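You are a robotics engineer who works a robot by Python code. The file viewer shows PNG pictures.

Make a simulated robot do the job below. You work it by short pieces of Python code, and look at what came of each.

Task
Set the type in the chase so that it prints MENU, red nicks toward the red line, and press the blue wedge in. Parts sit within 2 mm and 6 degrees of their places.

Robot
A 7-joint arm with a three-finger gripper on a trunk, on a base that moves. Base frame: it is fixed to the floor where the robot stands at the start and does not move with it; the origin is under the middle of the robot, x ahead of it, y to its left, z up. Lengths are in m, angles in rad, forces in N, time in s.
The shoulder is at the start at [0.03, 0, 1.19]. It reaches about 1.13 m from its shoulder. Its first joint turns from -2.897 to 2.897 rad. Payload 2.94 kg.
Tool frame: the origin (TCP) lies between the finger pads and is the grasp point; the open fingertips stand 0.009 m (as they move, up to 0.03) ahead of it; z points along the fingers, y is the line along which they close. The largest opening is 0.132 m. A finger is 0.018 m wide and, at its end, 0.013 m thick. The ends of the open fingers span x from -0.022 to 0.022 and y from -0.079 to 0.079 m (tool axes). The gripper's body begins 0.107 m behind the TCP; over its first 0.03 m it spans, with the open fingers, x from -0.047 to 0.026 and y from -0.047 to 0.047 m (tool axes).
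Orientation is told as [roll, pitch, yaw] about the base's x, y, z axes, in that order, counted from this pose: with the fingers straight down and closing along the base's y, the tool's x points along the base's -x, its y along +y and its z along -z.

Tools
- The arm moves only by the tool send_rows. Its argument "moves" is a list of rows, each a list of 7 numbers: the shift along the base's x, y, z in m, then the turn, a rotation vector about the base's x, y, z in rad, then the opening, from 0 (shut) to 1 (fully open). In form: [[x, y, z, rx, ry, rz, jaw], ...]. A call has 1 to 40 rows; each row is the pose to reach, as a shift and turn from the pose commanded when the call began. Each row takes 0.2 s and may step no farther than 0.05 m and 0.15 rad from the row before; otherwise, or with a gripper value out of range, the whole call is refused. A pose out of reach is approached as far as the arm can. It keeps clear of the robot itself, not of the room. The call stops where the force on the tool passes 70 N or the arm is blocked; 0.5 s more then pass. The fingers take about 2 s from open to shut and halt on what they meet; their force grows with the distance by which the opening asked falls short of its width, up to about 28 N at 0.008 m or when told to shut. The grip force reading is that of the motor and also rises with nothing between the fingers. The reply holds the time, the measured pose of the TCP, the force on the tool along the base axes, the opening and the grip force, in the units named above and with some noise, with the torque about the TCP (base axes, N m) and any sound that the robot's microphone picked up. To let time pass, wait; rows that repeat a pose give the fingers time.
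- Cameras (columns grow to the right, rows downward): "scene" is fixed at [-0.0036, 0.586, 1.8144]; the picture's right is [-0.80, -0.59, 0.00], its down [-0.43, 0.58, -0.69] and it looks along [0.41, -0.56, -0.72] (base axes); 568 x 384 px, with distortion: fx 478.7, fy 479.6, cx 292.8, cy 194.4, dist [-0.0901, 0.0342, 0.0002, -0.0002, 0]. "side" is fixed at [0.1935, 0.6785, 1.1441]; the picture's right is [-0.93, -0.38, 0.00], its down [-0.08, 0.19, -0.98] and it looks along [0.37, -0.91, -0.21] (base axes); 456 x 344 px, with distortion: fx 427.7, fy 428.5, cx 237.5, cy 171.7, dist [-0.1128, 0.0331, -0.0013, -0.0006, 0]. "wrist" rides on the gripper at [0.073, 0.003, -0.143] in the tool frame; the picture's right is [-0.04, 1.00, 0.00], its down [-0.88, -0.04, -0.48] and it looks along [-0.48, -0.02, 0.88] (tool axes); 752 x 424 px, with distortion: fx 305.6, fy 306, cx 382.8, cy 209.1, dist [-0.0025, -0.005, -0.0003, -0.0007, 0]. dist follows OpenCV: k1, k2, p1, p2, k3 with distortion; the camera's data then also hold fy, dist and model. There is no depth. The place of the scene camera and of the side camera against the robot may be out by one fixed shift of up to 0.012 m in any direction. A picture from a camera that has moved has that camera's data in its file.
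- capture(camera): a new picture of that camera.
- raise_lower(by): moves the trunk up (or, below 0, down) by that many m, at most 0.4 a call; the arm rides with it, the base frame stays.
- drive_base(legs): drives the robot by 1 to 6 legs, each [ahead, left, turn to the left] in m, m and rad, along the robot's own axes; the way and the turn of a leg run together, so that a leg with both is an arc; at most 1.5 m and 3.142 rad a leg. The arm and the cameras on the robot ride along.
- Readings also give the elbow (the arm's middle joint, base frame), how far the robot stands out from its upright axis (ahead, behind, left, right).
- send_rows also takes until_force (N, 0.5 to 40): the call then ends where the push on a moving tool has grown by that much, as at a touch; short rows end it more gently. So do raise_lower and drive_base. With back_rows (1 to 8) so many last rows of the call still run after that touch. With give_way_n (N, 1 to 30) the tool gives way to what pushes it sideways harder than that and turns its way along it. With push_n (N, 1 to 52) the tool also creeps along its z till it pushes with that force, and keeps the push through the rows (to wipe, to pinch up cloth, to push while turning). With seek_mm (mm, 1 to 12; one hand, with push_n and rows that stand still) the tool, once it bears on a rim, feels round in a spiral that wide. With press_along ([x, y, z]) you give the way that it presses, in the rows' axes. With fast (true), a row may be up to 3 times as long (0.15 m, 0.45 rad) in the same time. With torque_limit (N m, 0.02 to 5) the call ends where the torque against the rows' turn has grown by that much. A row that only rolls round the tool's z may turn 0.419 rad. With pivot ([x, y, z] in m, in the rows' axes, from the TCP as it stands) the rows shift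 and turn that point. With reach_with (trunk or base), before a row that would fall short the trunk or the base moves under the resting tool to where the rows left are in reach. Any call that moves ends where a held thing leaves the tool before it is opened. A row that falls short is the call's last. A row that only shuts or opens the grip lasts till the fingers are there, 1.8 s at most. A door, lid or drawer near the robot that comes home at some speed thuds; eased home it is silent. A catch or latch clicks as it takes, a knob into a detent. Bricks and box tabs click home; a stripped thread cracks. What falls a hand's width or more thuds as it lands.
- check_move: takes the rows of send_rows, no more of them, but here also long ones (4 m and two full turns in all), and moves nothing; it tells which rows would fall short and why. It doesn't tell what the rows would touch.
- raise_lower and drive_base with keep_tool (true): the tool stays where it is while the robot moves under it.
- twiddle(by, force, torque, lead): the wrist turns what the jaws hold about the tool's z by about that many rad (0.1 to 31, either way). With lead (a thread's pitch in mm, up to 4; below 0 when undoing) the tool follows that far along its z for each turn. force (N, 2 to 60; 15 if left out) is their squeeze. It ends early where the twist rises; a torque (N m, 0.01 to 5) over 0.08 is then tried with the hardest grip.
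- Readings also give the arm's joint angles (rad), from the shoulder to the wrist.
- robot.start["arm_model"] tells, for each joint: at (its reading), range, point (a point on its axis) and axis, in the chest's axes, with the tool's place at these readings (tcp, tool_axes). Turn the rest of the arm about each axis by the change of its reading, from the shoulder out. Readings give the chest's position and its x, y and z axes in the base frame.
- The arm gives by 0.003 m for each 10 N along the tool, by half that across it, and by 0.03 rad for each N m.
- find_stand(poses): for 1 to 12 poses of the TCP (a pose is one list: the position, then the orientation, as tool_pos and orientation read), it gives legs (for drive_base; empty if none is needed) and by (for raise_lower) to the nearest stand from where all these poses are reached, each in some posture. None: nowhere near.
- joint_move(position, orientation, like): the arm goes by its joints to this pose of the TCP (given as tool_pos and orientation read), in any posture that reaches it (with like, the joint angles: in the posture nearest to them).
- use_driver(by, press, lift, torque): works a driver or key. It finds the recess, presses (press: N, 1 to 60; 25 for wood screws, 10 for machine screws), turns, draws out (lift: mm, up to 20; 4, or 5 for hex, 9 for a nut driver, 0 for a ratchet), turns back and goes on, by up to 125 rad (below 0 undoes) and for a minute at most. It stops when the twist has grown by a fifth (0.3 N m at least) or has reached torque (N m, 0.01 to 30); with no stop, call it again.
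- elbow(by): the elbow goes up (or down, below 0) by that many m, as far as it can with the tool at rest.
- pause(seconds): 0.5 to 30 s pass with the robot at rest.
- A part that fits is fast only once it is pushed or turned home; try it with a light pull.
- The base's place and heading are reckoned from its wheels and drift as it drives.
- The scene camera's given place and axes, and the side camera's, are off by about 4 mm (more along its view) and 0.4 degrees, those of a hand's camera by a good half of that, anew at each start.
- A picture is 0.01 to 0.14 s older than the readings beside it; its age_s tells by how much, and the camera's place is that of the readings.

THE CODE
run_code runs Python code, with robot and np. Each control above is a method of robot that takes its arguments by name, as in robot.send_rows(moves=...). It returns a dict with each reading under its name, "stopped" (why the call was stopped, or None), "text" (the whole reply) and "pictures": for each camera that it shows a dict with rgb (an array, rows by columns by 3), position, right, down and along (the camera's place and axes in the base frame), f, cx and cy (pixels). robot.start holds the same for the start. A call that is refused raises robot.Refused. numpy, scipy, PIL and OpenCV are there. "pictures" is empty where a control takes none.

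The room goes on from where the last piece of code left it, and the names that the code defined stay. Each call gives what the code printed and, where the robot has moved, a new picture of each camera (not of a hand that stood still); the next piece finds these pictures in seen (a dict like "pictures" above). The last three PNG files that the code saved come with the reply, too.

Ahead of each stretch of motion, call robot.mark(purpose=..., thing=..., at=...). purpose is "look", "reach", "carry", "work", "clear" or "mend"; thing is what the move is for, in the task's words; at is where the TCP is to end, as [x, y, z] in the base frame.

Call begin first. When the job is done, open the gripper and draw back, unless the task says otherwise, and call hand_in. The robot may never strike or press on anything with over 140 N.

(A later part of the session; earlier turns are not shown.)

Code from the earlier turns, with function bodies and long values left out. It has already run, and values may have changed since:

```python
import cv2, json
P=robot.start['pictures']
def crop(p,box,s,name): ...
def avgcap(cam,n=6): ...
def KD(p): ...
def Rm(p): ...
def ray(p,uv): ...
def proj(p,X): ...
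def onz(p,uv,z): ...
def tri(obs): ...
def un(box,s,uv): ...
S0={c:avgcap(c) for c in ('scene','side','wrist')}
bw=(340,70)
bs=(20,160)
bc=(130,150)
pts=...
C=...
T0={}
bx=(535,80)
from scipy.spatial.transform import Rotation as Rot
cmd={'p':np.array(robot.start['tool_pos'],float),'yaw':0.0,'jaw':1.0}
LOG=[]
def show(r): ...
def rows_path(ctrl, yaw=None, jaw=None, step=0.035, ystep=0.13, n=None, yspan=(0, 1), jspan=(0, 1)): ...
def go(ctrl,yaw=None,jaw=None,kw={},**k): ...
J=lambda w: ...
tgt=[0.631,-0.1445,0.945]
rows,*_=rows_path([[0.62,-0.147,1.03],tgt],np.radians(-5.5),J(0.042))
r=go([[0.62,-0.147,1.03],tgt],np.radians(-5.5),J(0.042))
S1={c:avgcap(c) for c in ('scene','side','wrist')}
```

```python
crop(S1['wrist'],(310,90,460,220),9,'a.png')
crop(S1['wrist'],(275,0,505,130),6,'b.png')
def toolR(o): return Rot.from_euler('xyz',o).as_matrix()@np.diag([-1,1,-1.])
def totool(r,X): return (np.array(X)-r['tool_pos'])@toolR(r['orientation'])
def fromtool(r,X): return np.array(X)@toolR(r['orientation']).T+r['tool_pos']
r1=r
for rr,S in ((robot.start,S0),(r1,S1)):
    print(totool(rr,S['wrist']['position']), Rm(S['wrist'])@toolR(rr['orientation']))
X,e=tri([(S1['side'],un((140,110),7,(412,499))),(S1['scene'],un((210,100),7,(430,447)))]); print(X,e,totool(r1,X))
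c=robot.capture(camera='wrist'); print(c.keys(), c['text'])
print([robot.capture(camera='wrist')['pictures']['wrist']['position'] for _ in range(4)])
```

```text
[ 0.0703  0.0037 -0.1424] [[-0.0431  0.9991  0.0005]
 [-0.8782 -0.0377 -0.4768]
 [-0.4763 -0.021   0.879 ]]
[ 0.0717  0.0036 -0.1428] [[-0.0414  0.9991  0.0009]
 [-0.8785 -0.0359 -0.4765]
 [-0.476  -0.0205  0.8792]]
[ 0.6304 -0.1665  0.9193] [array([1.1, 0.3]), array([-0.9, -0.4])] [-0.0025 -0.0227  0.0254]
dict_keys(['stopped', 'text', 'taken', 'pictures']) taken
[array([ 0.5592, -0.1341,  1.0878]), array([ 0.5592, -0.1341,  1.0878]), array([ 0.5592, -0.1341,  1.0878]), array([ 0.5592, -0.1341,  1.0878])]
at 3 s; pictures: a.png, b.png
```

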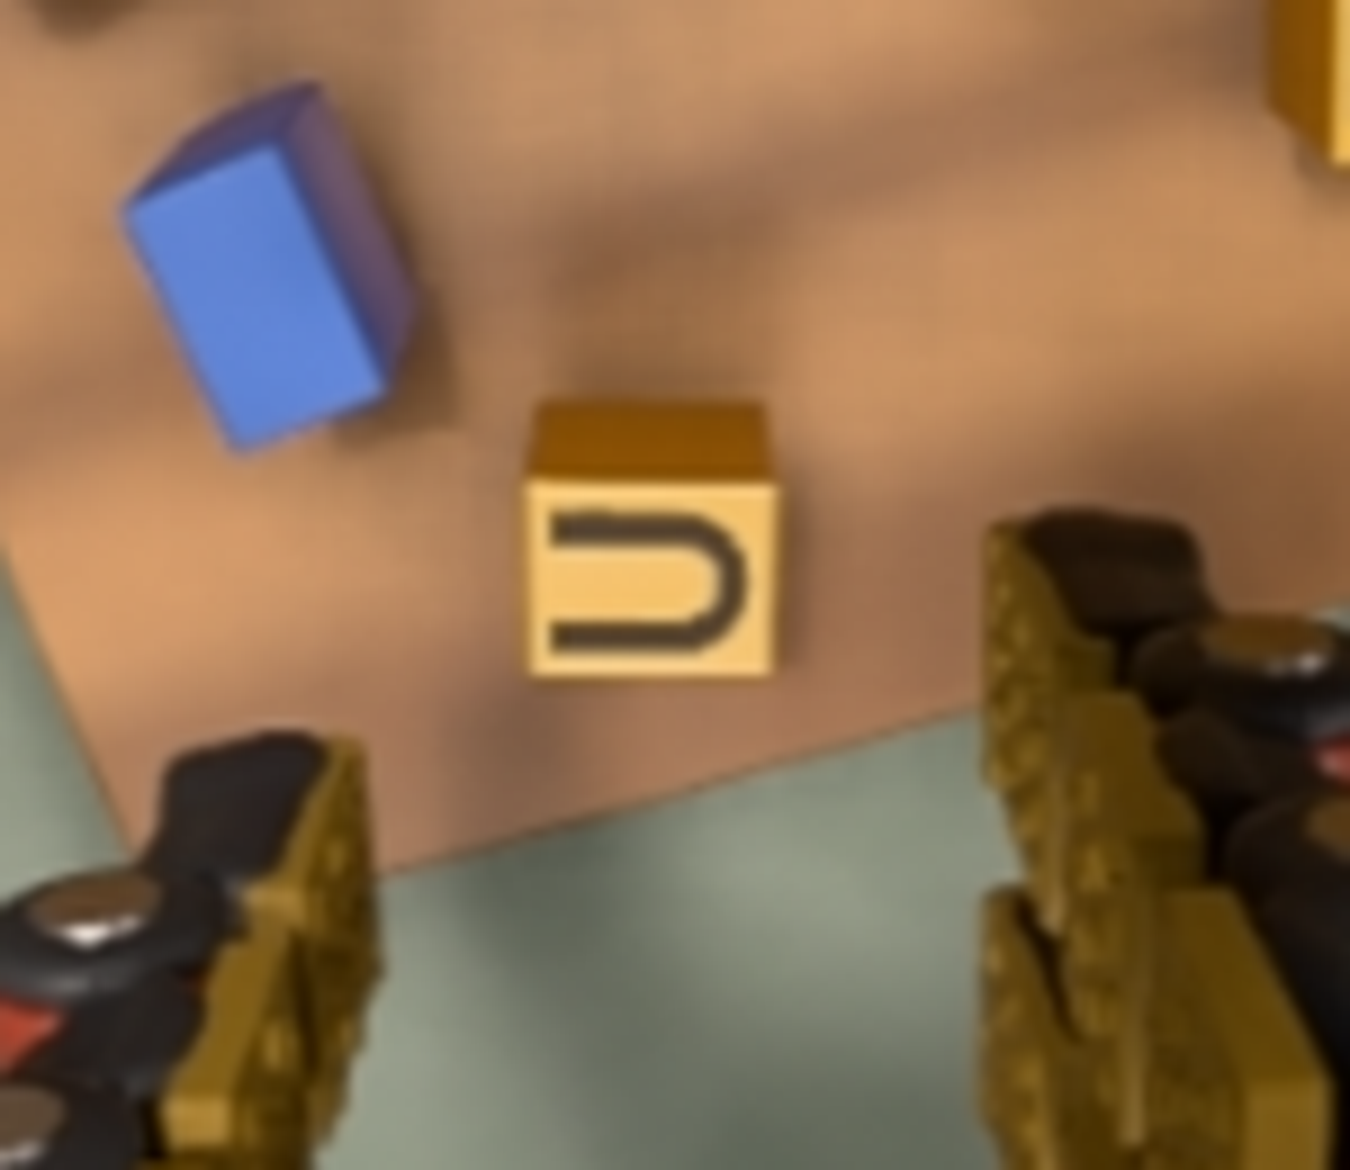

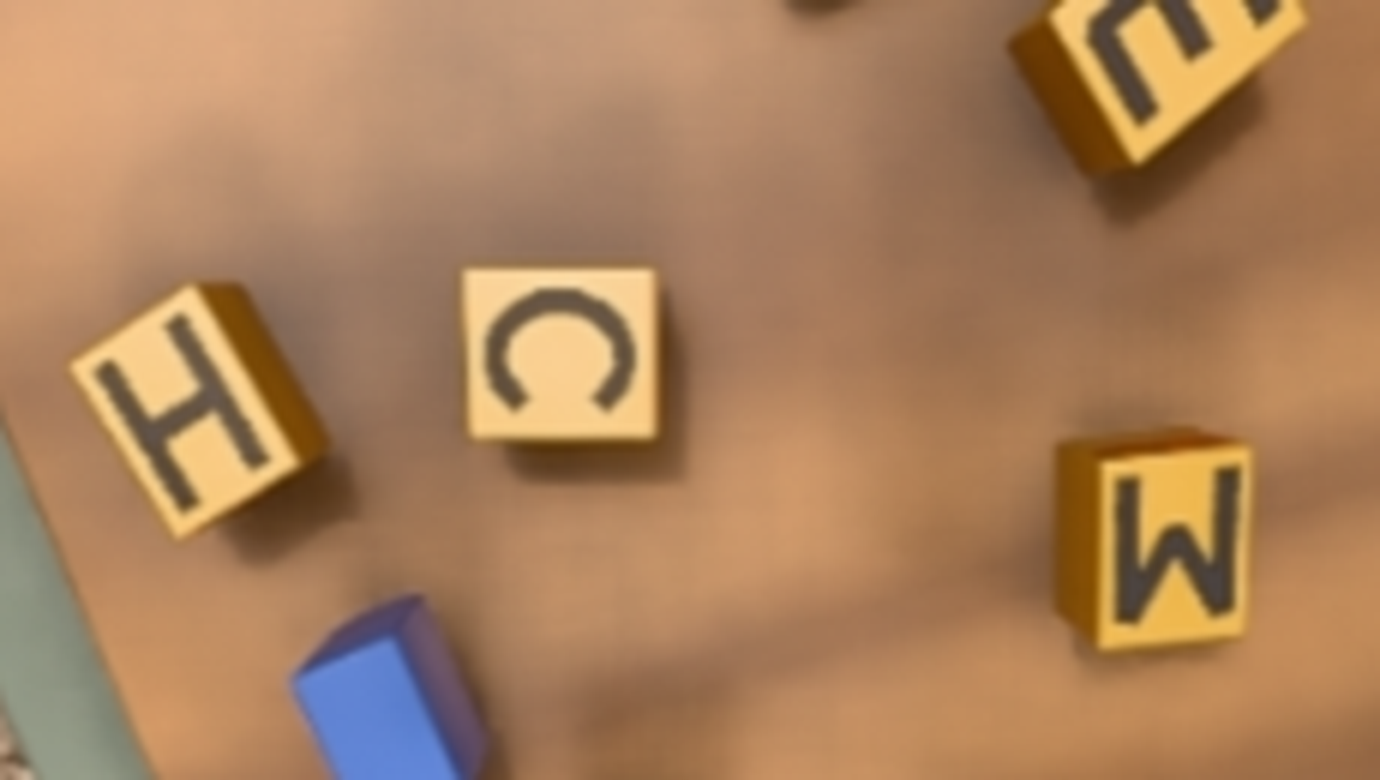

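```python
from scipy.ndimage import map_coordinates
from scipy.optimize import least_squares
def edgepts(p,a,b,w=1.8,m=0.15,n=None):
    img=p['rgb'].astype(float); a=np.array(a,float);b=np.array(b,float)
    L=np.linalg.norm(b-a); t=(b-a)/L; nr=np.array([-t[1],t[0]]); n=n or max(5,int(L))
    s=np.linspace(-w,w,37); out=[]
    U=np.linspace(m,1-m,n); Q=a+(b-a)*U[:,None,None]+s[None,:,None]*nr
    V=np.stack([map_coordinates(img[...,c],[Q[...,1],Q[...,0]],order=3,mode='nearest') for c in range(3)],-1)
    Y=V@np.array([.299,.587,.114])
    dcol=(V[:,-6:].mean((0,1))-V[:,:6].mean((0,1)))
    dY=dcol@np.array([.299,.587,.114])
    F=Y*np.sign(dY) if abs(dY)>30 else V@dcol/np.linalg.norm(dcol)
    G=np.gradient(F,axis=1)
    for i in range(n):
        g=np.clip(G[i]-0.5*G[i].max(),0,None)
        if g.sum()>0: out.append(a+(b-a)*U[i]+nr*(g@s)/g.sum())
    return np.array(out)
def fitline(Q):
    for _ in range(2):
        c=Q.mean(0); v=np.linalg.svd(Q-c)[2][1]; e=(Q-c)@v; Q=Q[np.abs(e)<max(0.15,2*e.std())]
    return np.r_[v,-v@c]
def quad(p,c,it=2,w=1.8):
    c=np.array(c,float)
    for _ in range(it):
        L=[fitline(edgepts(p,c[i],c[(i+1)%4],w)) for i in range(4)]
        h=np.array([np.cross(L[i-1],L[i]) for i in range(4)]); c=h[:,:2]/h[:,2:]
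    return c
def desc(X):
    X=np.array(X); d=np.roll(X,-1,0)-X; an=np.degrees(np.arctan2(d[:,1],d[:,0]))
    return f"c={X.mean(0)} len={np.round(np.linalg.norm(d[:,:2],axis=1)*1000,1)} ang={np.round((an+45)%90-45,1)}"
Q0={k:quad(S0['wrist'],[un((365,110),8,u) for u in c],w=1.3) for k,c in C.items()}
Q1={'U':[un((310,90),9,u) for u in [(526,481),(779,483),(772,676),(531,675)]],'W':[un((310,90),9,u) for u in [(123,210),(275,144),(388,393),(240,455)]],
'C':[un((275,0),6,u) for u in [(463,268),(657,268),(657,438),(471,437)]],'H':[un((275,0),6,u) for u in [(69,366),(194,284),(300,465),(180,541)]],'M':[un((275,0),6,u) for u in [(1100,459),(1253,446),(1245,637),(1097,649)]]}
Q1={k:quad(S1['wrist'],c) for k,c in Q1.items()}
for k in Q1:
    res=[tri([(S0['wrist'],a),(S1['wrist'],b)]) for a,b in zip(Q0[k],Q1[k])]
    print(k,desc([x for x,e in res]),np.mean([e for x,e in res],0).ravel())
    print('   ',desc([onz(S1['wrist'],u,0.872 if k=='W' else 0.860) for u in Q1[k]]))
# bottom edge of U
U=np.array([onz(S1['wrist'],u,0.860) for u in Q1['U']])
for h in (0.026,0.028,0.03,0.032): print(h,(proj(S1['wrist'],U[:2]-[0,0,h])-[310,90]+.5)*9-.5)
for zt in (0.024,0.026,0.028,0.03):
    print(zt,[totool(r1,onz(S1['wrist'],un((310,90),9,u),r1['tool_pos'][2]-zt)) for u in [(362,740),(988,525),(984,775),(984,895)]])
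```

```text
U c=[ 0.6339 -0.1442  0.8573] len=[21.6 16.2 21.  16.6] ang=[-7.1 -9.9 -6.  -7.9] [-0.1    0.05   0.175 -0.1  ]
    c=[ 0.6331 -0.1442  0.86  ] len=[20.8 16.8 20.7 17. ] ang=[-8.1 -8.5 -7.6 -8. ]
W c=[ 0.6043 -0.1722  0.8658] len=[14.  21.  13.1 20.4] ang=[15.7 13.4 13.3 16. ] [-0.075  0.05   0.15  -0.125]
    c=[ 0.6031 -0.1712  0.872 ] len=[13.  20.4 13.2 20.2] ang=[14.7 14.6 14.  13.9]
C c=[ 0.5665 -0.1444  0.8557] len=[21.6 17.2 21.5 17.2] ang=[-7.4 -7.7 -7.6 -7.5] [-0.25   0.1    0.425 -0.225]
    c=[ 0.5665 -0.1445  0.86  ] len=[20.9 16.9 21.1 16.9] ang=[-7.6 -7.3 -7.7 -7.7]
H c=[ 0.5668 -0.1884  0.8556] len=[17.8 21.5 17.6 21.2] ang=[20.9 21.9 20.  22.6] [-0.125  0.075  0.25  -0.2  ]
    c=[ 0.5668 -0.1876  0.86  ] len=[16.9 21.  16.9 20.7] ang=[21.1 20.9 19.9 21. ]
M c=[ 0.5966 -0.0756  0.8562] len=[17.1 21.  17.4 20.7] ang=[-2.2 -3.7 -3.2 -4.5] [-0.05   0.     0.125 -0.05 ]
    c=[ 0.5961 -0.0766  0.86  ] len=[17.1 20.9 17.3 20.9] ang=[-2.  -1.7 -2.  -2.5]
0.026 [[539.7593 402.6758]
 [764.7719 404.4496]]
0.028 [[540.534  397.1049]
 [764.0022 398.8696]]
0.03 [[541.2981 391.6099]
 [763.2431 393.3656]]
0.032 [[542.0518 386.1893]
 [762.4941 387.9362]]
0.024 [array([ 0.0068, -0.0185,  0.024 ]), array([0.0194, 0.0218, 0.0241]), array([0.0027, 0.0218, 0.0241]), array([-0.0059,  0.0219,  0.0241])]
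0.026 [array([ 0.006 , -0.0188,  0.026 ]), array([0.0188, 0.022 , 0.0261]), array([0.0019, 0.022 , 0.0261]), array([-0.0068,  0.0221,  0.0261])]
0.028 [array([ 0.0053, -0.019 ,  0.028 ]), array([0.0181, 0.0222, 0.0281]), array([0.001 , 0.0222, 0.0281]), array([-0.0077,  0.0223,  0.0281])]
0.03 [array([ 0.0045, -0.0193,  0.03  ]), array([0.0175, 0.0224, 0.0301]), array([0.0002, 0.0224, 0.0301]), array([-0.0087,  0.0225,  0.0301])]
at 3 s; pictures: none, as the robot has not moved
```

```python
crop(S0['wrist'],(150,175,290,335),8,'a.png')
crop(S0['wrist'],(490,145,640,305),8,'b.png')
tips=np.array([[0.009,-0.066,0.009],[-0.009,-0.066,0.009],[0.022,0.066,0.009],[0.004,0.066,0.009],[-0.004,0.066,0.009],[-0.022,0.066,0.009]])
uv=proj(S1['wrist'],fromtool(r1,tips))
print((uv[:2]-[150,175]+.5)*8-.5,(uv[2:]-[490,145]+.5)*8-.5)
```

```text
[[874.5561  56.4186]
 [934.0828 290.6248]] [[156.9362  30.5667]
 [115.5247 290.9803]
 [ 98.4267 398.228 ]
 [ 62.5745 622.6509]]
at 3 s; pictures: a.png, b.png
```

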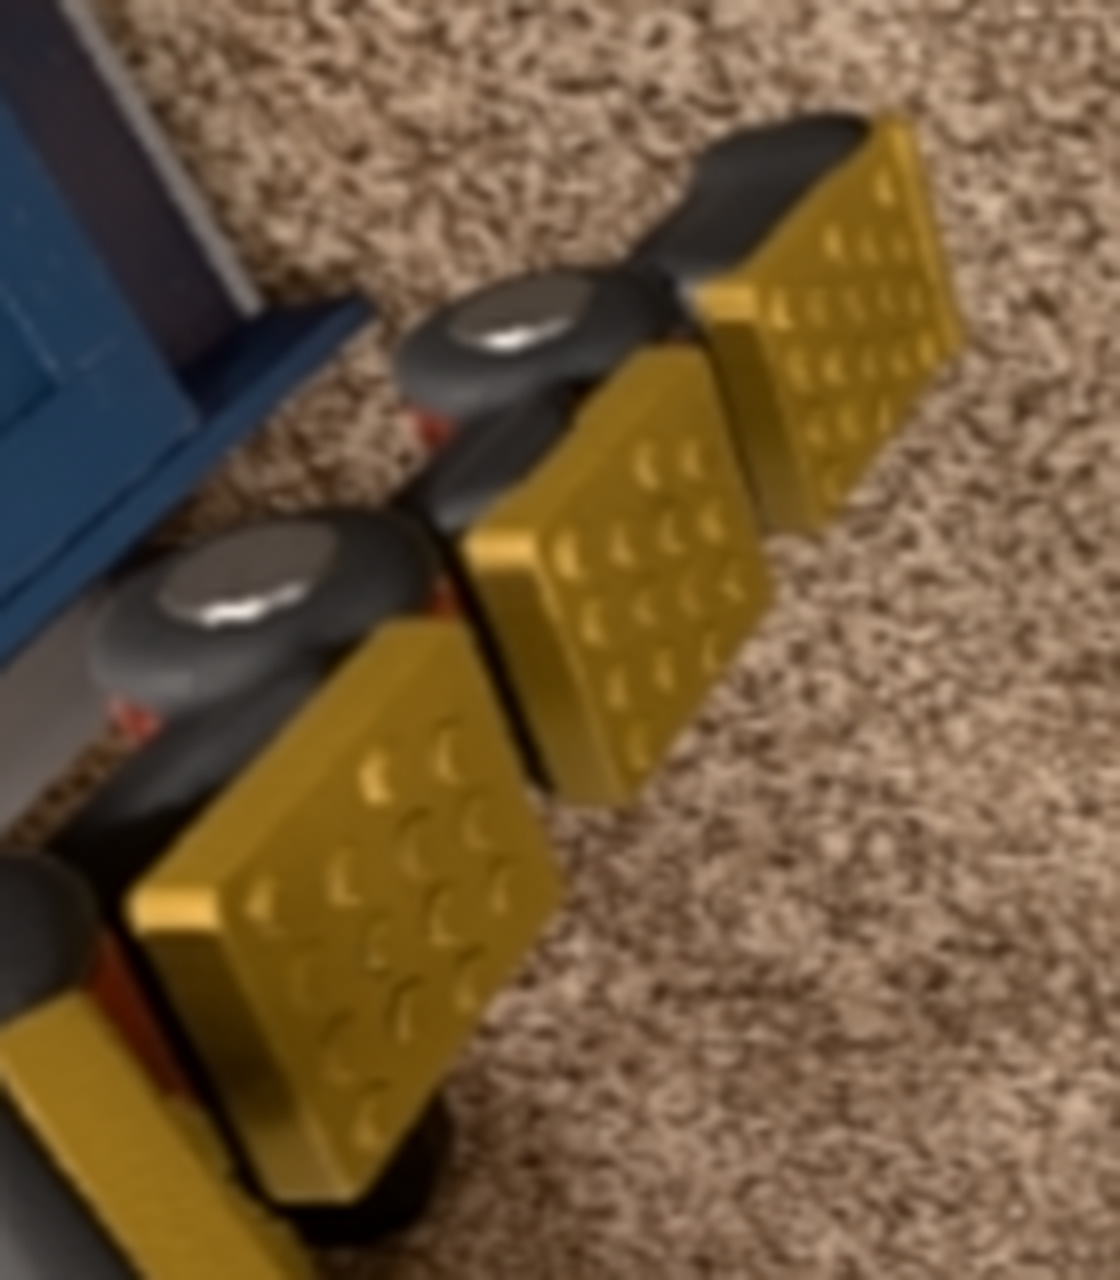

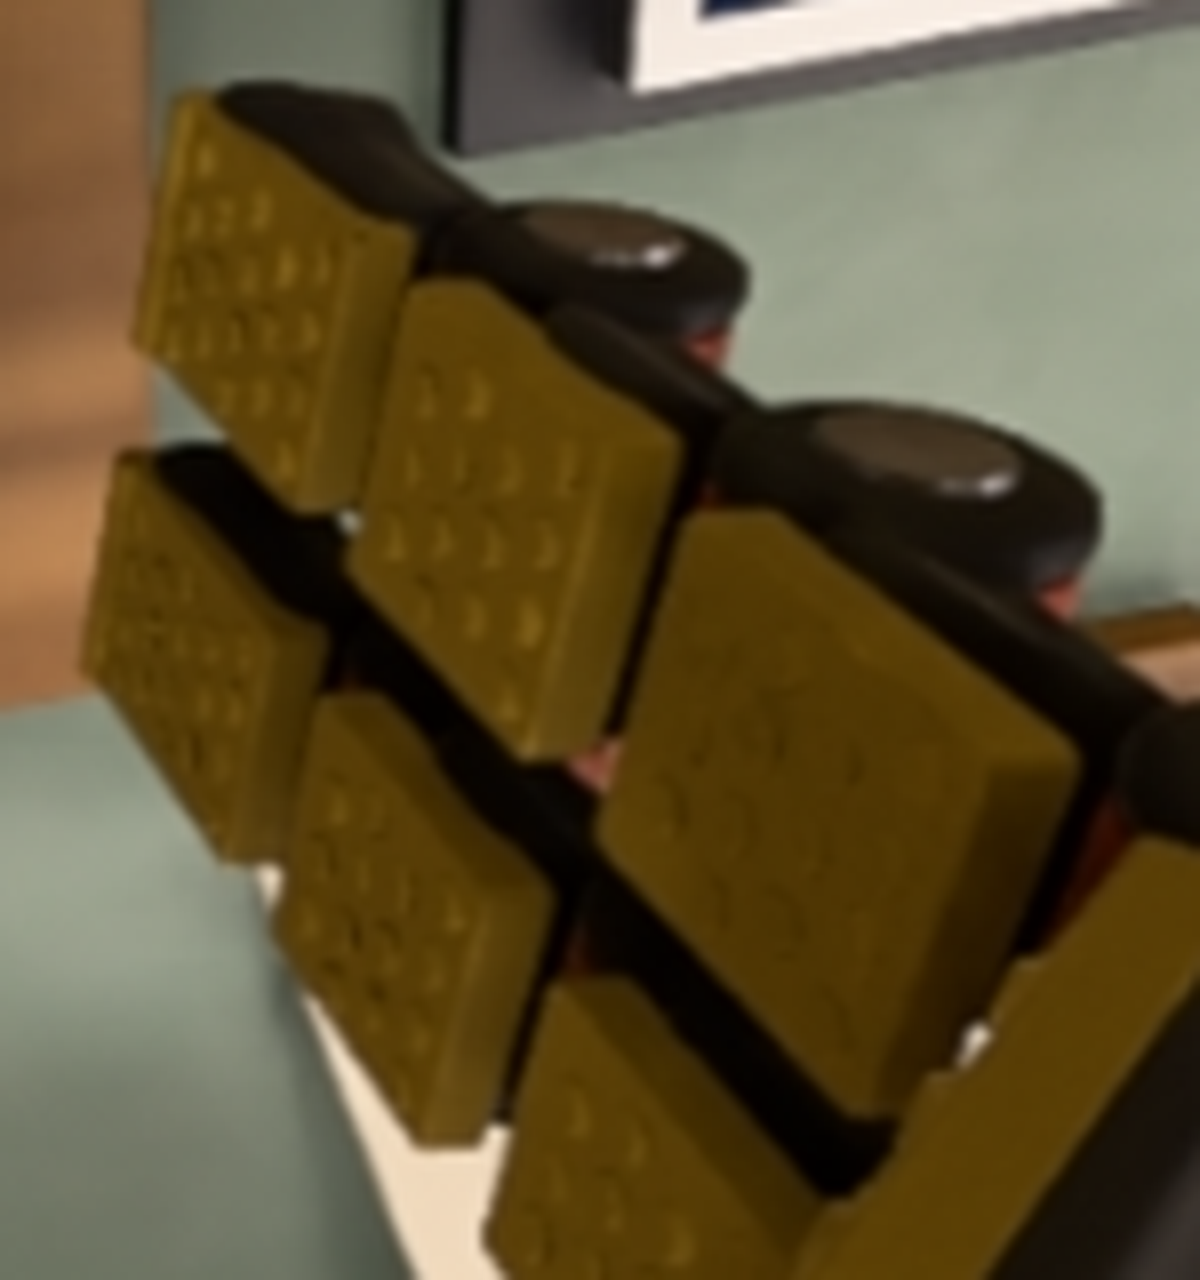

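```python
print({k:v for k,v in r1['pictures']['wrist'].items() if k!='rgb'} if r1['pictures'] else None)
print({k:v for k,v in seen['wrist'].items() if k!='rgb'})
Rct=Rm({'right':[-0.042,0.9991,0.0007],'down':[-0.8783,-0.0368,-0.4766],'along':[-0.4762,-0.0207,0.8791]})
def camtool(x):
    R=Rct@Rot.from_rotvec(x[3:6]).as_matrix().T
    p={k:S1['wrist'][k] for k in ('f','fy','cx','cy','dist')}
    p.update(position=np.array([0.073,0.003,-0.143])+x[:3],right=R[0],down=R[1],along=R[2]); return p
o0=np.array([un((150,175),8,u) for u in [(908,112),(968,345)]]+[un((490,145),8,u) for u in [(175,93),(133,347),(115,453),(80,670)]])
o1=np.array([un((310,90),9,u) for u in [(362,738),(988,522),(984,777),(984,892)]])
def res(x):
    p=camtool(x); t0=tips.copy(); t0[:,2]+=x[6]; t0[:,1]+=np.sign(t0[:,1])*x[8]
    t1=np.array([[0.009,-0.0206,0],[0.022,0.0206,0],[0.004,0.0206,0],[-0.004,0.0206,0]]); t1[:,2]=x[7]; t1[:,1]+=np.sign(t1[:,1])*x[9]
    return np.r_[(proj(p,t0)-o0).ravel()/.5,(proj(p,t1)-o1).ravel()/.5,x[:3]/.0025,x[3:6]/.004,(x[6]+.0005)/.001,x[8:10]/.0004]
s=least_squares(res,np.r_[np.zeros(7),0.026,0,0],x_scale=0.001); print(s.x,np.round(s.fun,1))
CT=camtool(s.x); xct=s.x
def wcam(r,p):
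    R=toolR(r['orientation']); q=dict(p); q['position']=fromtool(r,CT['position'])
    for k in ('right','down','along'): q[k]=R@CT[k]
    return q
W0=wcam(robot.start,S0['wrist']);W1=wcam(r1,S1['wrist'])
for k in Q1:
    rs=[tri([(W0,a),(W1,b)]) for a,b in zip(Q0[k],Q1[k])]
    print(k,desc([x for x,e in rs]),np.mean([e for x,e in rs],0).ravel())
    print('   ',desc([onz(W1,u,0.870 if k=='W' else 0.859) for u in Q1[k]]))
```

```text
None
{'position': array([ 0.5592, -0.1341,  1.0878]), 'right': array([0.133 , 0.9911, 0.002 ]), 'down': array([ 0.8722, -0.118 ,  0.4746]), 'along': array([ 0.4706, -0.0614, -0.8802]), 'f': 305.6, 'cx': 382.8, 'cy': 209.1, 'fy': 306.0, 'dist': array([-0.0025, -0.005 , -0.0003, -0.0007,  0.    ]), 'model': 'radial', 'age_s': 0.023}
[ 0.0026 -0.001   0.0001  0.0001  0.0006  0.0002 -0.0005  0.0294 -0.      0.0002] [ 0.3  0.5 -0.3 -0.4 -0.1 -0.3  0.  -0.1  0.2 -0.3 -0.1  0.5  0.1 -0.4  0.  -0.2  0.1  1.1 -0.3 -0.4  1.  -0.4  0.1  0.   0.2  0.  -0.  -0.1  0.4]
U c=[ 0.6308 -0.1455  0.854 ] len=[21.9 16.5 21.3 16.9] ang=[-7.4 -9.8 -6.4 -7.9] [-0.15   0.05   0.275 -0.175]
    c=[ 0.6293 -0.1455  0.859 ] len=[20.9 16.9 20.8 17.1] ang=[-8.2 -8.6 -7.7 -8. ]
W c=[ 0.6007 -0.1738  0.863 ] len=[14.1 21.3 13.2 20.7] ang=[15.6 13.3 13.  15.9] [-0.125  0.1    0.225 -0.2  ]
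    c=[ 0.5994 -0.1728  0.87  ] len=[13.1 20.6 13.3 20.4] ang=[14.6 14.5 13.9 13.8]
C c=[ 0.5624 -0.1457  0.8529] len=[21.8 17.4 21.8 17.4] ang=[-7.5 -7.7 -7.7 -7.4] [-0.225  0.1    0.425 -0.225]
    c=[ 0.5623 -0.1457  0.859 ] len=[21.  17.  21.2 16.9] ang=[-7.6 -7.3 -7.8 -7.8]
H c=[ 0.5627 -0.1901  0.853 ] len=[17.9 21.7 17.7 21.4] ang=[20.9 21.8 19.9 22.5] [-0.15   0.075  0.275 -0.2  ]
    c=[ 0.5627 -0.1889  0.859 ] len=[16.9 21.1 16.9 20.8] ang=[21.1 20.9 19.8 20.9]
M c=[ 0.5931 -0.076   0.8528] len=[17.3 21.4 17.6 21.1] ang=[-2.3 -3.5 -3.3 -4.4] [0. 0. 0. 0.]
    c=[ 0.5921 -0.0776  0.859 ] len=[17.1 21.  17.4 21. ] ang=[-2.1 -1.8 -2.  -2.5]
at 3 s; pictures: none, as the robot has not moved
```

```python
tgt=[0.630,-0.1457,0.895]
robot.mark(purpose='reach',thing='type U',at=[0.630,-0.1457,0.876])
r2=go([tgt],np.radians(-8),J(0.038),step=0.02)
def snap(r,n=5):
    S={c:avgcap(c,n) for c in ('scene','side','wrist')}; S['r']=r; S['W']=wcam(r,S['wrist'])
    print('cam in tool',totool(r,S['wrist']['position']),np.degrees(Rot.from_matrix(Rct.T@Rm(S['wrist'])@toolR(r['orientation'])).as_rotvec()))
    return S
S2=snap(r2)
crop(S2['wrist'],(310,90,460,220),9,'a.png')
crop(S2['side'],(160,170,260,250),12,'b.png')
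```

```text
{'stopped': None, 'clock': 4.2, 'tool_pos': [0.6286, -0.1453, 0.8948], 'orientation': [-0.005, 0.005, -0.136], 'force': [-1.3, 0.7, -0.1], 'torque': [0.01, 0.0, 0.0], 'finger_gap': 0.0386, 'grip_force': 0.2, 'joint angles': [0.244, 0.473, 0.515, 1.499, -0.002, 0.637, -0.108]}
cam in tool [ 0.0721  0.003  -0.1426] [0.0388 0.0278 0.0044]
at 4 s; pictures: scene, wrist, side, a.png, b.png
```

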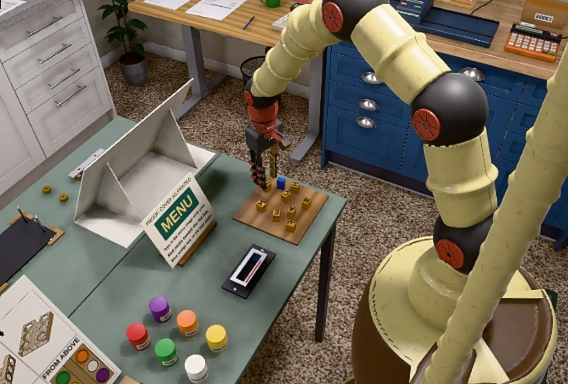

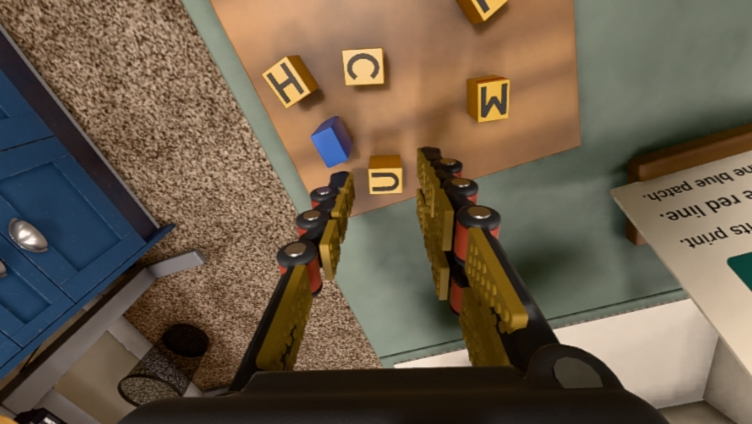

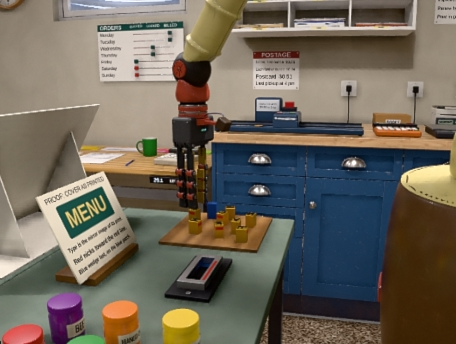

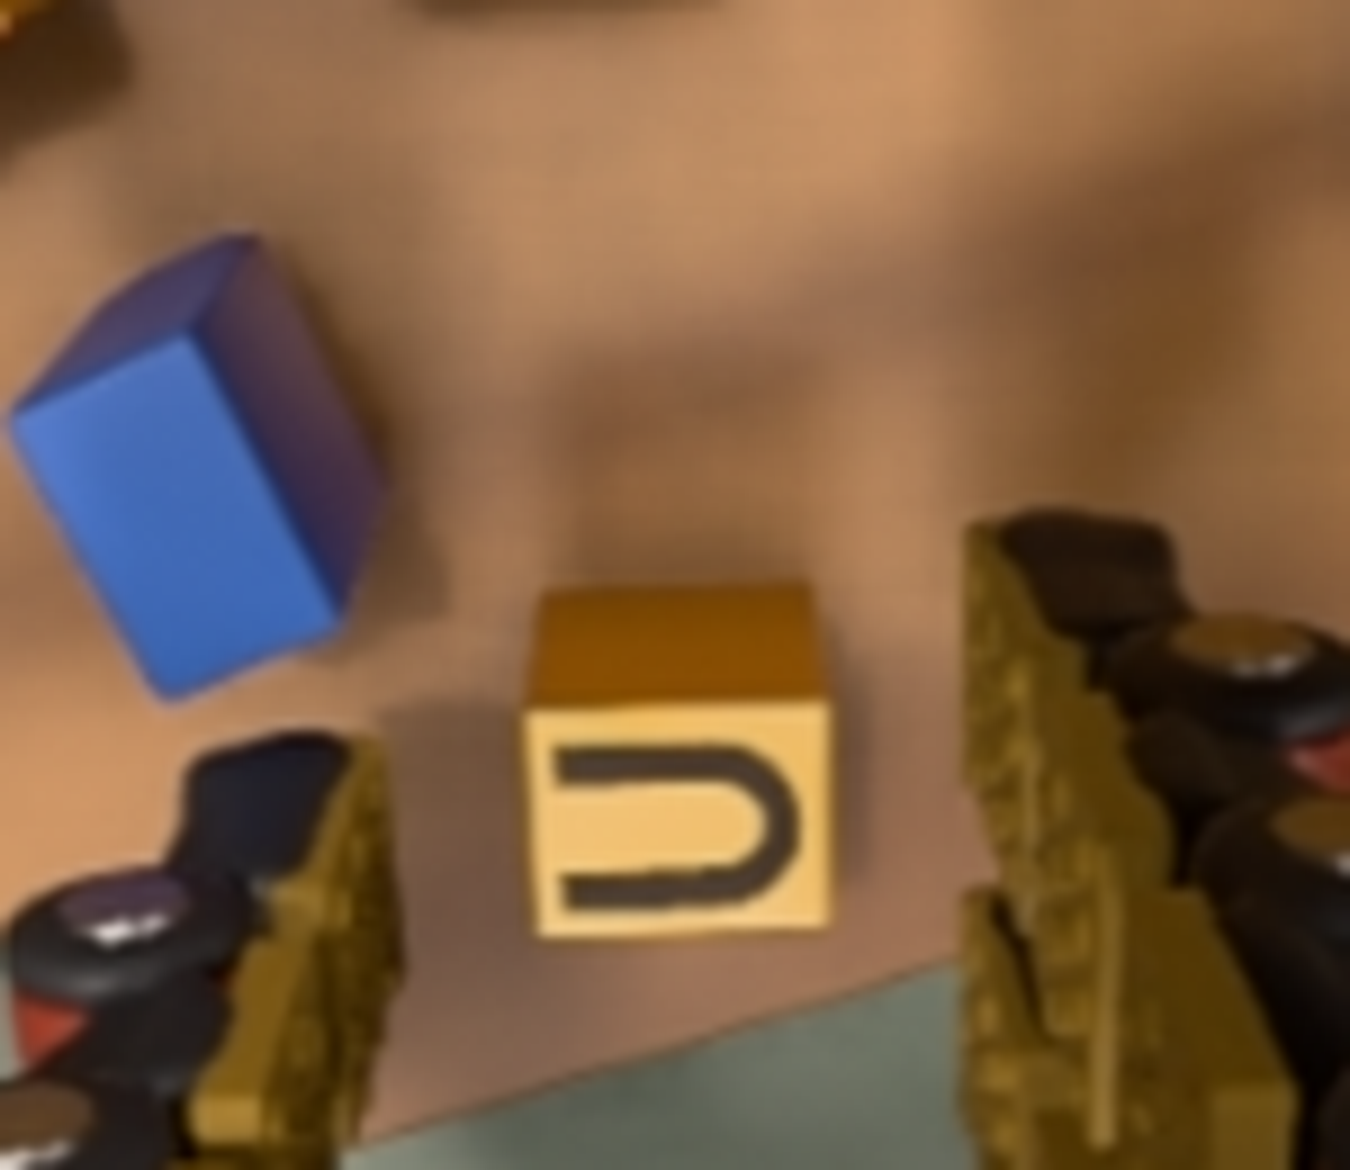

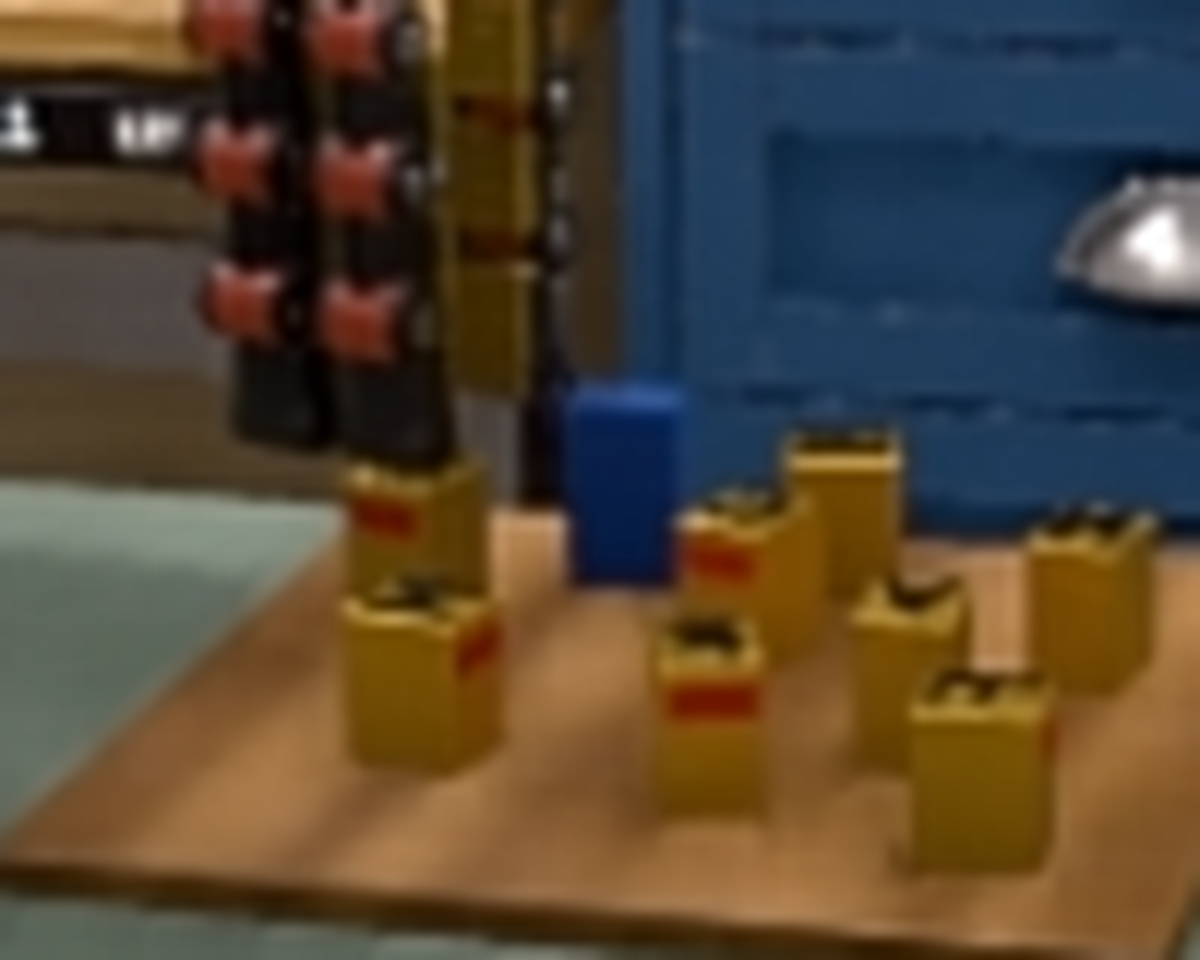

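```python
def findquad(p,X,rng=6):
    # slide the predicted outline to the best edge response, then fit it
    uv=proj(p,X); img=cv2.GaussianBlur(p['rgb'].astype(float),(0,0),0.7)
    gx=cv2.Sobel(img,-1,1,0);gy=cv2.Sobel(img,-1,0,1); best=None
    for dx in np.arange(-rng,rng+.1,.5):
        for dy in np.arange(-rng,rng+.1,.5):
            sc=0
            for i in range(4):
                a,b=uv[i]+[dx,dy],uv[(i+1)%4]+[dx,dy]; t=(b-a)/np.linalg.norm(b-a); n=np.array([-t[1],t[0]])
                if n@(uv.mean(0)-uv[i])<0:n=-n
                q=np.round(a+(b-a)*np.linspace(.1,.9,12)[:,None]).astype(int); q[:,0]=q[:,0].clip(0,751);q[:,1]=q[:,1].clip(0,423)
                sc+=np.sqrt(max(0,(gx[q[:,1],q[:,0]]*n[0]+gy[q[:,1],q[:,0]]*n[1]).sum()))
            if best is None or sc>best[0]: best=(sc,dx,dy)
    return quad(p,uv+best[1:],w=1.5)
Q2={}
for k in Q1:
    z=0.868 if k=='W' else 0.858
    Q2[k]=findquad(S2['W'],[onz(W1,u,z) for u in Q1[k]])
    for A,B in ((W1,S2['W']),(S1['wrist'],S2['wrist'])):
        rs=[tri([(A,a),(B,b)]) for a,b in zip(Q1[k],Q2[k])]
        print(k,desc([x for x,e in rs]),np.mean([e for x,e in rs],0).ravel())
    print('   ',desc([onz(S2['W'],u,z) for u in Q2[k]]))
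for z in (0.852,0.855,0.858,0.861):
    f=lambda W,Q:np.linalg.norm(np.mean([onz(W,u,z) for u in Q['H']],0)-np.mean([onz(W,u,z) for u in Q['M']],0))
    g=lambda W,Q:np.linalg.norm(np.mean([onz(W,u,z) for u in Q['C']],0)-np.mean([onz(W,u,z) for u in Q['U']],0))
    print(z,np.array([f(W0,Q0),f(W1,Q1),f(S2['W'],Q2)])*1000,np.array([g(W0,Q0),g(W1,Q1),g(S2['W'],Q2)])*1000)
sp=lambda X:(proj(S2['side'],X)-[160,170]+.5)*12-.5
print(sp(fromtool(r2,[[0,-0.0193,0.0294],[0.013,0.032,0.0294],[-0.013,0.032,0.0294]])))
for k in 'UMH':
    X=np.array([onz(S2['W'],u,0.858) for u in Q2[k]]); print(k,sp(X).round().tolist(),sp(X-[0,0,.026]).round().tolist())
```

```text
U c=[ 0.6299 -0.1455  0.857 ] len=[21.2 17.1 20.9 16. ] ang=[ -9.3  -8.7 -12.3  -7.6] [0. 0. 0. 0.]
U c=[ 0.6348 -0.1447  0.8545] len=[21.5 17.1 21.2 16.2] ang=[-10.9  -8.7 -13.6  -7.6] [-0.4   -0.05   0.475  0.05 ]
    c=[ 0.6295 -0.1455  0.858 ] len=[20.9 16.9 20.9 17.5] ang=[-7.8 -8.7 -6.4 -8.6]
W c=[ 0.5999 -0.1731  0.8678] len=[12.8 19.8 14.8 20.9] ang=[13.5 18.1 18.1 12.6] [ 0.2    0.175 -0.275 -0.2  ]
W c=[ 0.6038 -0.172   0.8684] len=[12.7 20.  14.7 21.1] ang=[13.5 16.7 17.7 11.4] [-0.15  -0.1    0.175  0.125]
    c=[ 0.6001 -0.1728  0.868 ] len=[13.4 21.  13.2 20.3] ang=[14.5 13.7 11.4 14.3]
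C c=[ 0.5624 -0.1459  0.86  ] len=[21.4 16.5 21.5 17.3] ang=[-7.4 -7.1 -5.4 -7.5] [ 0.15   0.225 -0.175 -0.275]
C c=[ 0.5663 -0.1445  0.8712] len=[20.1 16.6 20.9 16.8] ang=[-7.2 -7.3 -6.6 -9.8] [-0.1   -0.075  0.1    0.075]
    c=[ 0.5627 -0.1457  0.858 ] len=[20.9 17.1 21.  17. ] ang=[-7.4 -6.9 -7.8 -7.1]
H c=[ 0.5629 -0.1896  0.8562] len=[17.1 21.5 17.3 21.1] ang=[21.2 22.4 19.8 22. ] [ 0.1    0.3   -0.175 -0.375]
H c=[ 0.5668 -0.1875  0.8604] len=[17.2 20.9 17.3 20.6] ang=[20.5 21.7 19.8 21.4] [-0.025 -0.025  0.05   0.   ]
    c=[ 0.5631 -0.189   0.858 ] len=[16.9 21.1 16.9 20.7] ang=[21.  20.8 19.7 20.9]
M c=[ 0.5923 -0.0773  0.8581] len=[18.4 21.2 18.9 20.6] ang=[-3.3 -1.4 -5.2 -2.6] [-0.075  0.125  0.1   -0.175]
M c=[ 0.5979 -0.0739  0.8491] len=[18.6 21.8 19.3 21.1] ang=[-2.4 -2.7 -4.7 -4.5] [-0.175  0.225  0.225 -0.3  ]
    c=[ 0.5925 -0.0775  0.858 ] len=[17.1 20.8 17.2 20.9] ang=[-1.2 -1.5 -1.  -1.7]
0.852 [118.1463 118.7351 119.1645] [69.2995 69.0165 69.0842]
0.855 [117.1737 117.2246 117.2427] [68.729  68.1385 67.9701]
0.858 [116.201  115.7141 115.3209] [68.1585 67.2604 66.856 ]
0.861 [115.2284 114.2035 113.3991] [67.588  66.3824 65.7418]
[[502.3487 418.2323]
 [400.7949 498.5943]
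 [286.0573 477.9393]]
U [[509.0, 474.0], [445.0, 502.0], [372.0, 488.0], [434.0, 460.0]] [[511.0, 604.0], [448.0, 635.0], [375.0, 620.0], [437.0, 589.0]]
M [[524.0, 605.0], [478.0, 634.0], [372.0, 618.0], [420.0, 589.0]] [[527.0, 746.0], [481.0, 777.0], [376.0, 760.0], [423.0, 729.0]]
H [[910.0, 445.0], [907.0, 471.0], [796.0, 470.0], [802.0, 445.0]] [[910.0, 574.0], [908.0, 602.0], [797.0, 601.0], [803.0, 573.0]]
at 4 s; pictures: none, as the robot has not moved
```

```python
ZT=0.856; TIP=0.0295
tgt=[0.6313,-0.1457,ZT-0.010+TIP]
robot.mark(purpose='reach',thing='type U',at=tgt)
def down_and_grip(tgt,yaw=None,w=0.0175,step=0.012):
    rows,p,yaw,jaw=rows_path([tgt],yaw,step=step)
    rows.append(rows[-1][:6]+[J(w)]); rows.append(rows[-1])
    r=robot.send_rows(moves=rows); LOG.append(r); cmd.update(p=p.copy(),yaw=yaw,jaw=J(w)); show(r); return r
r3=down_and_grip(tgt)
S3=snap(r3)
crop(S3['wrist'],(310,120,460,250),9,'a.png')
crop(S3['side'],(160,170,260,250),12,'b.png')
```

```text
{'stopped': None, 'clock': 6.5, 'tool_pos': [0.63, -0.1454, 0.8757], 'orientation': [0.001, -0.001, -0.137], 'force': [0.0, -0.5, -0.7], 'torque': [0.02, -0.02, -0.02], 'finger_gap': 0.0221, 'grip_force': 13.5, 'joint angles': [0.248, 0.504, 0.525, 1.484, 0.01, 0.609, -0.12]}
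  > mean force: [0.04, -0.03, 0.29]
cam in tool [ 0.0717  0.0027 -0.1424] [ 0.0374 -0.1489 -0.0541]
at 7 s; pictures: scene, wrist, side, a.png, b.png
```

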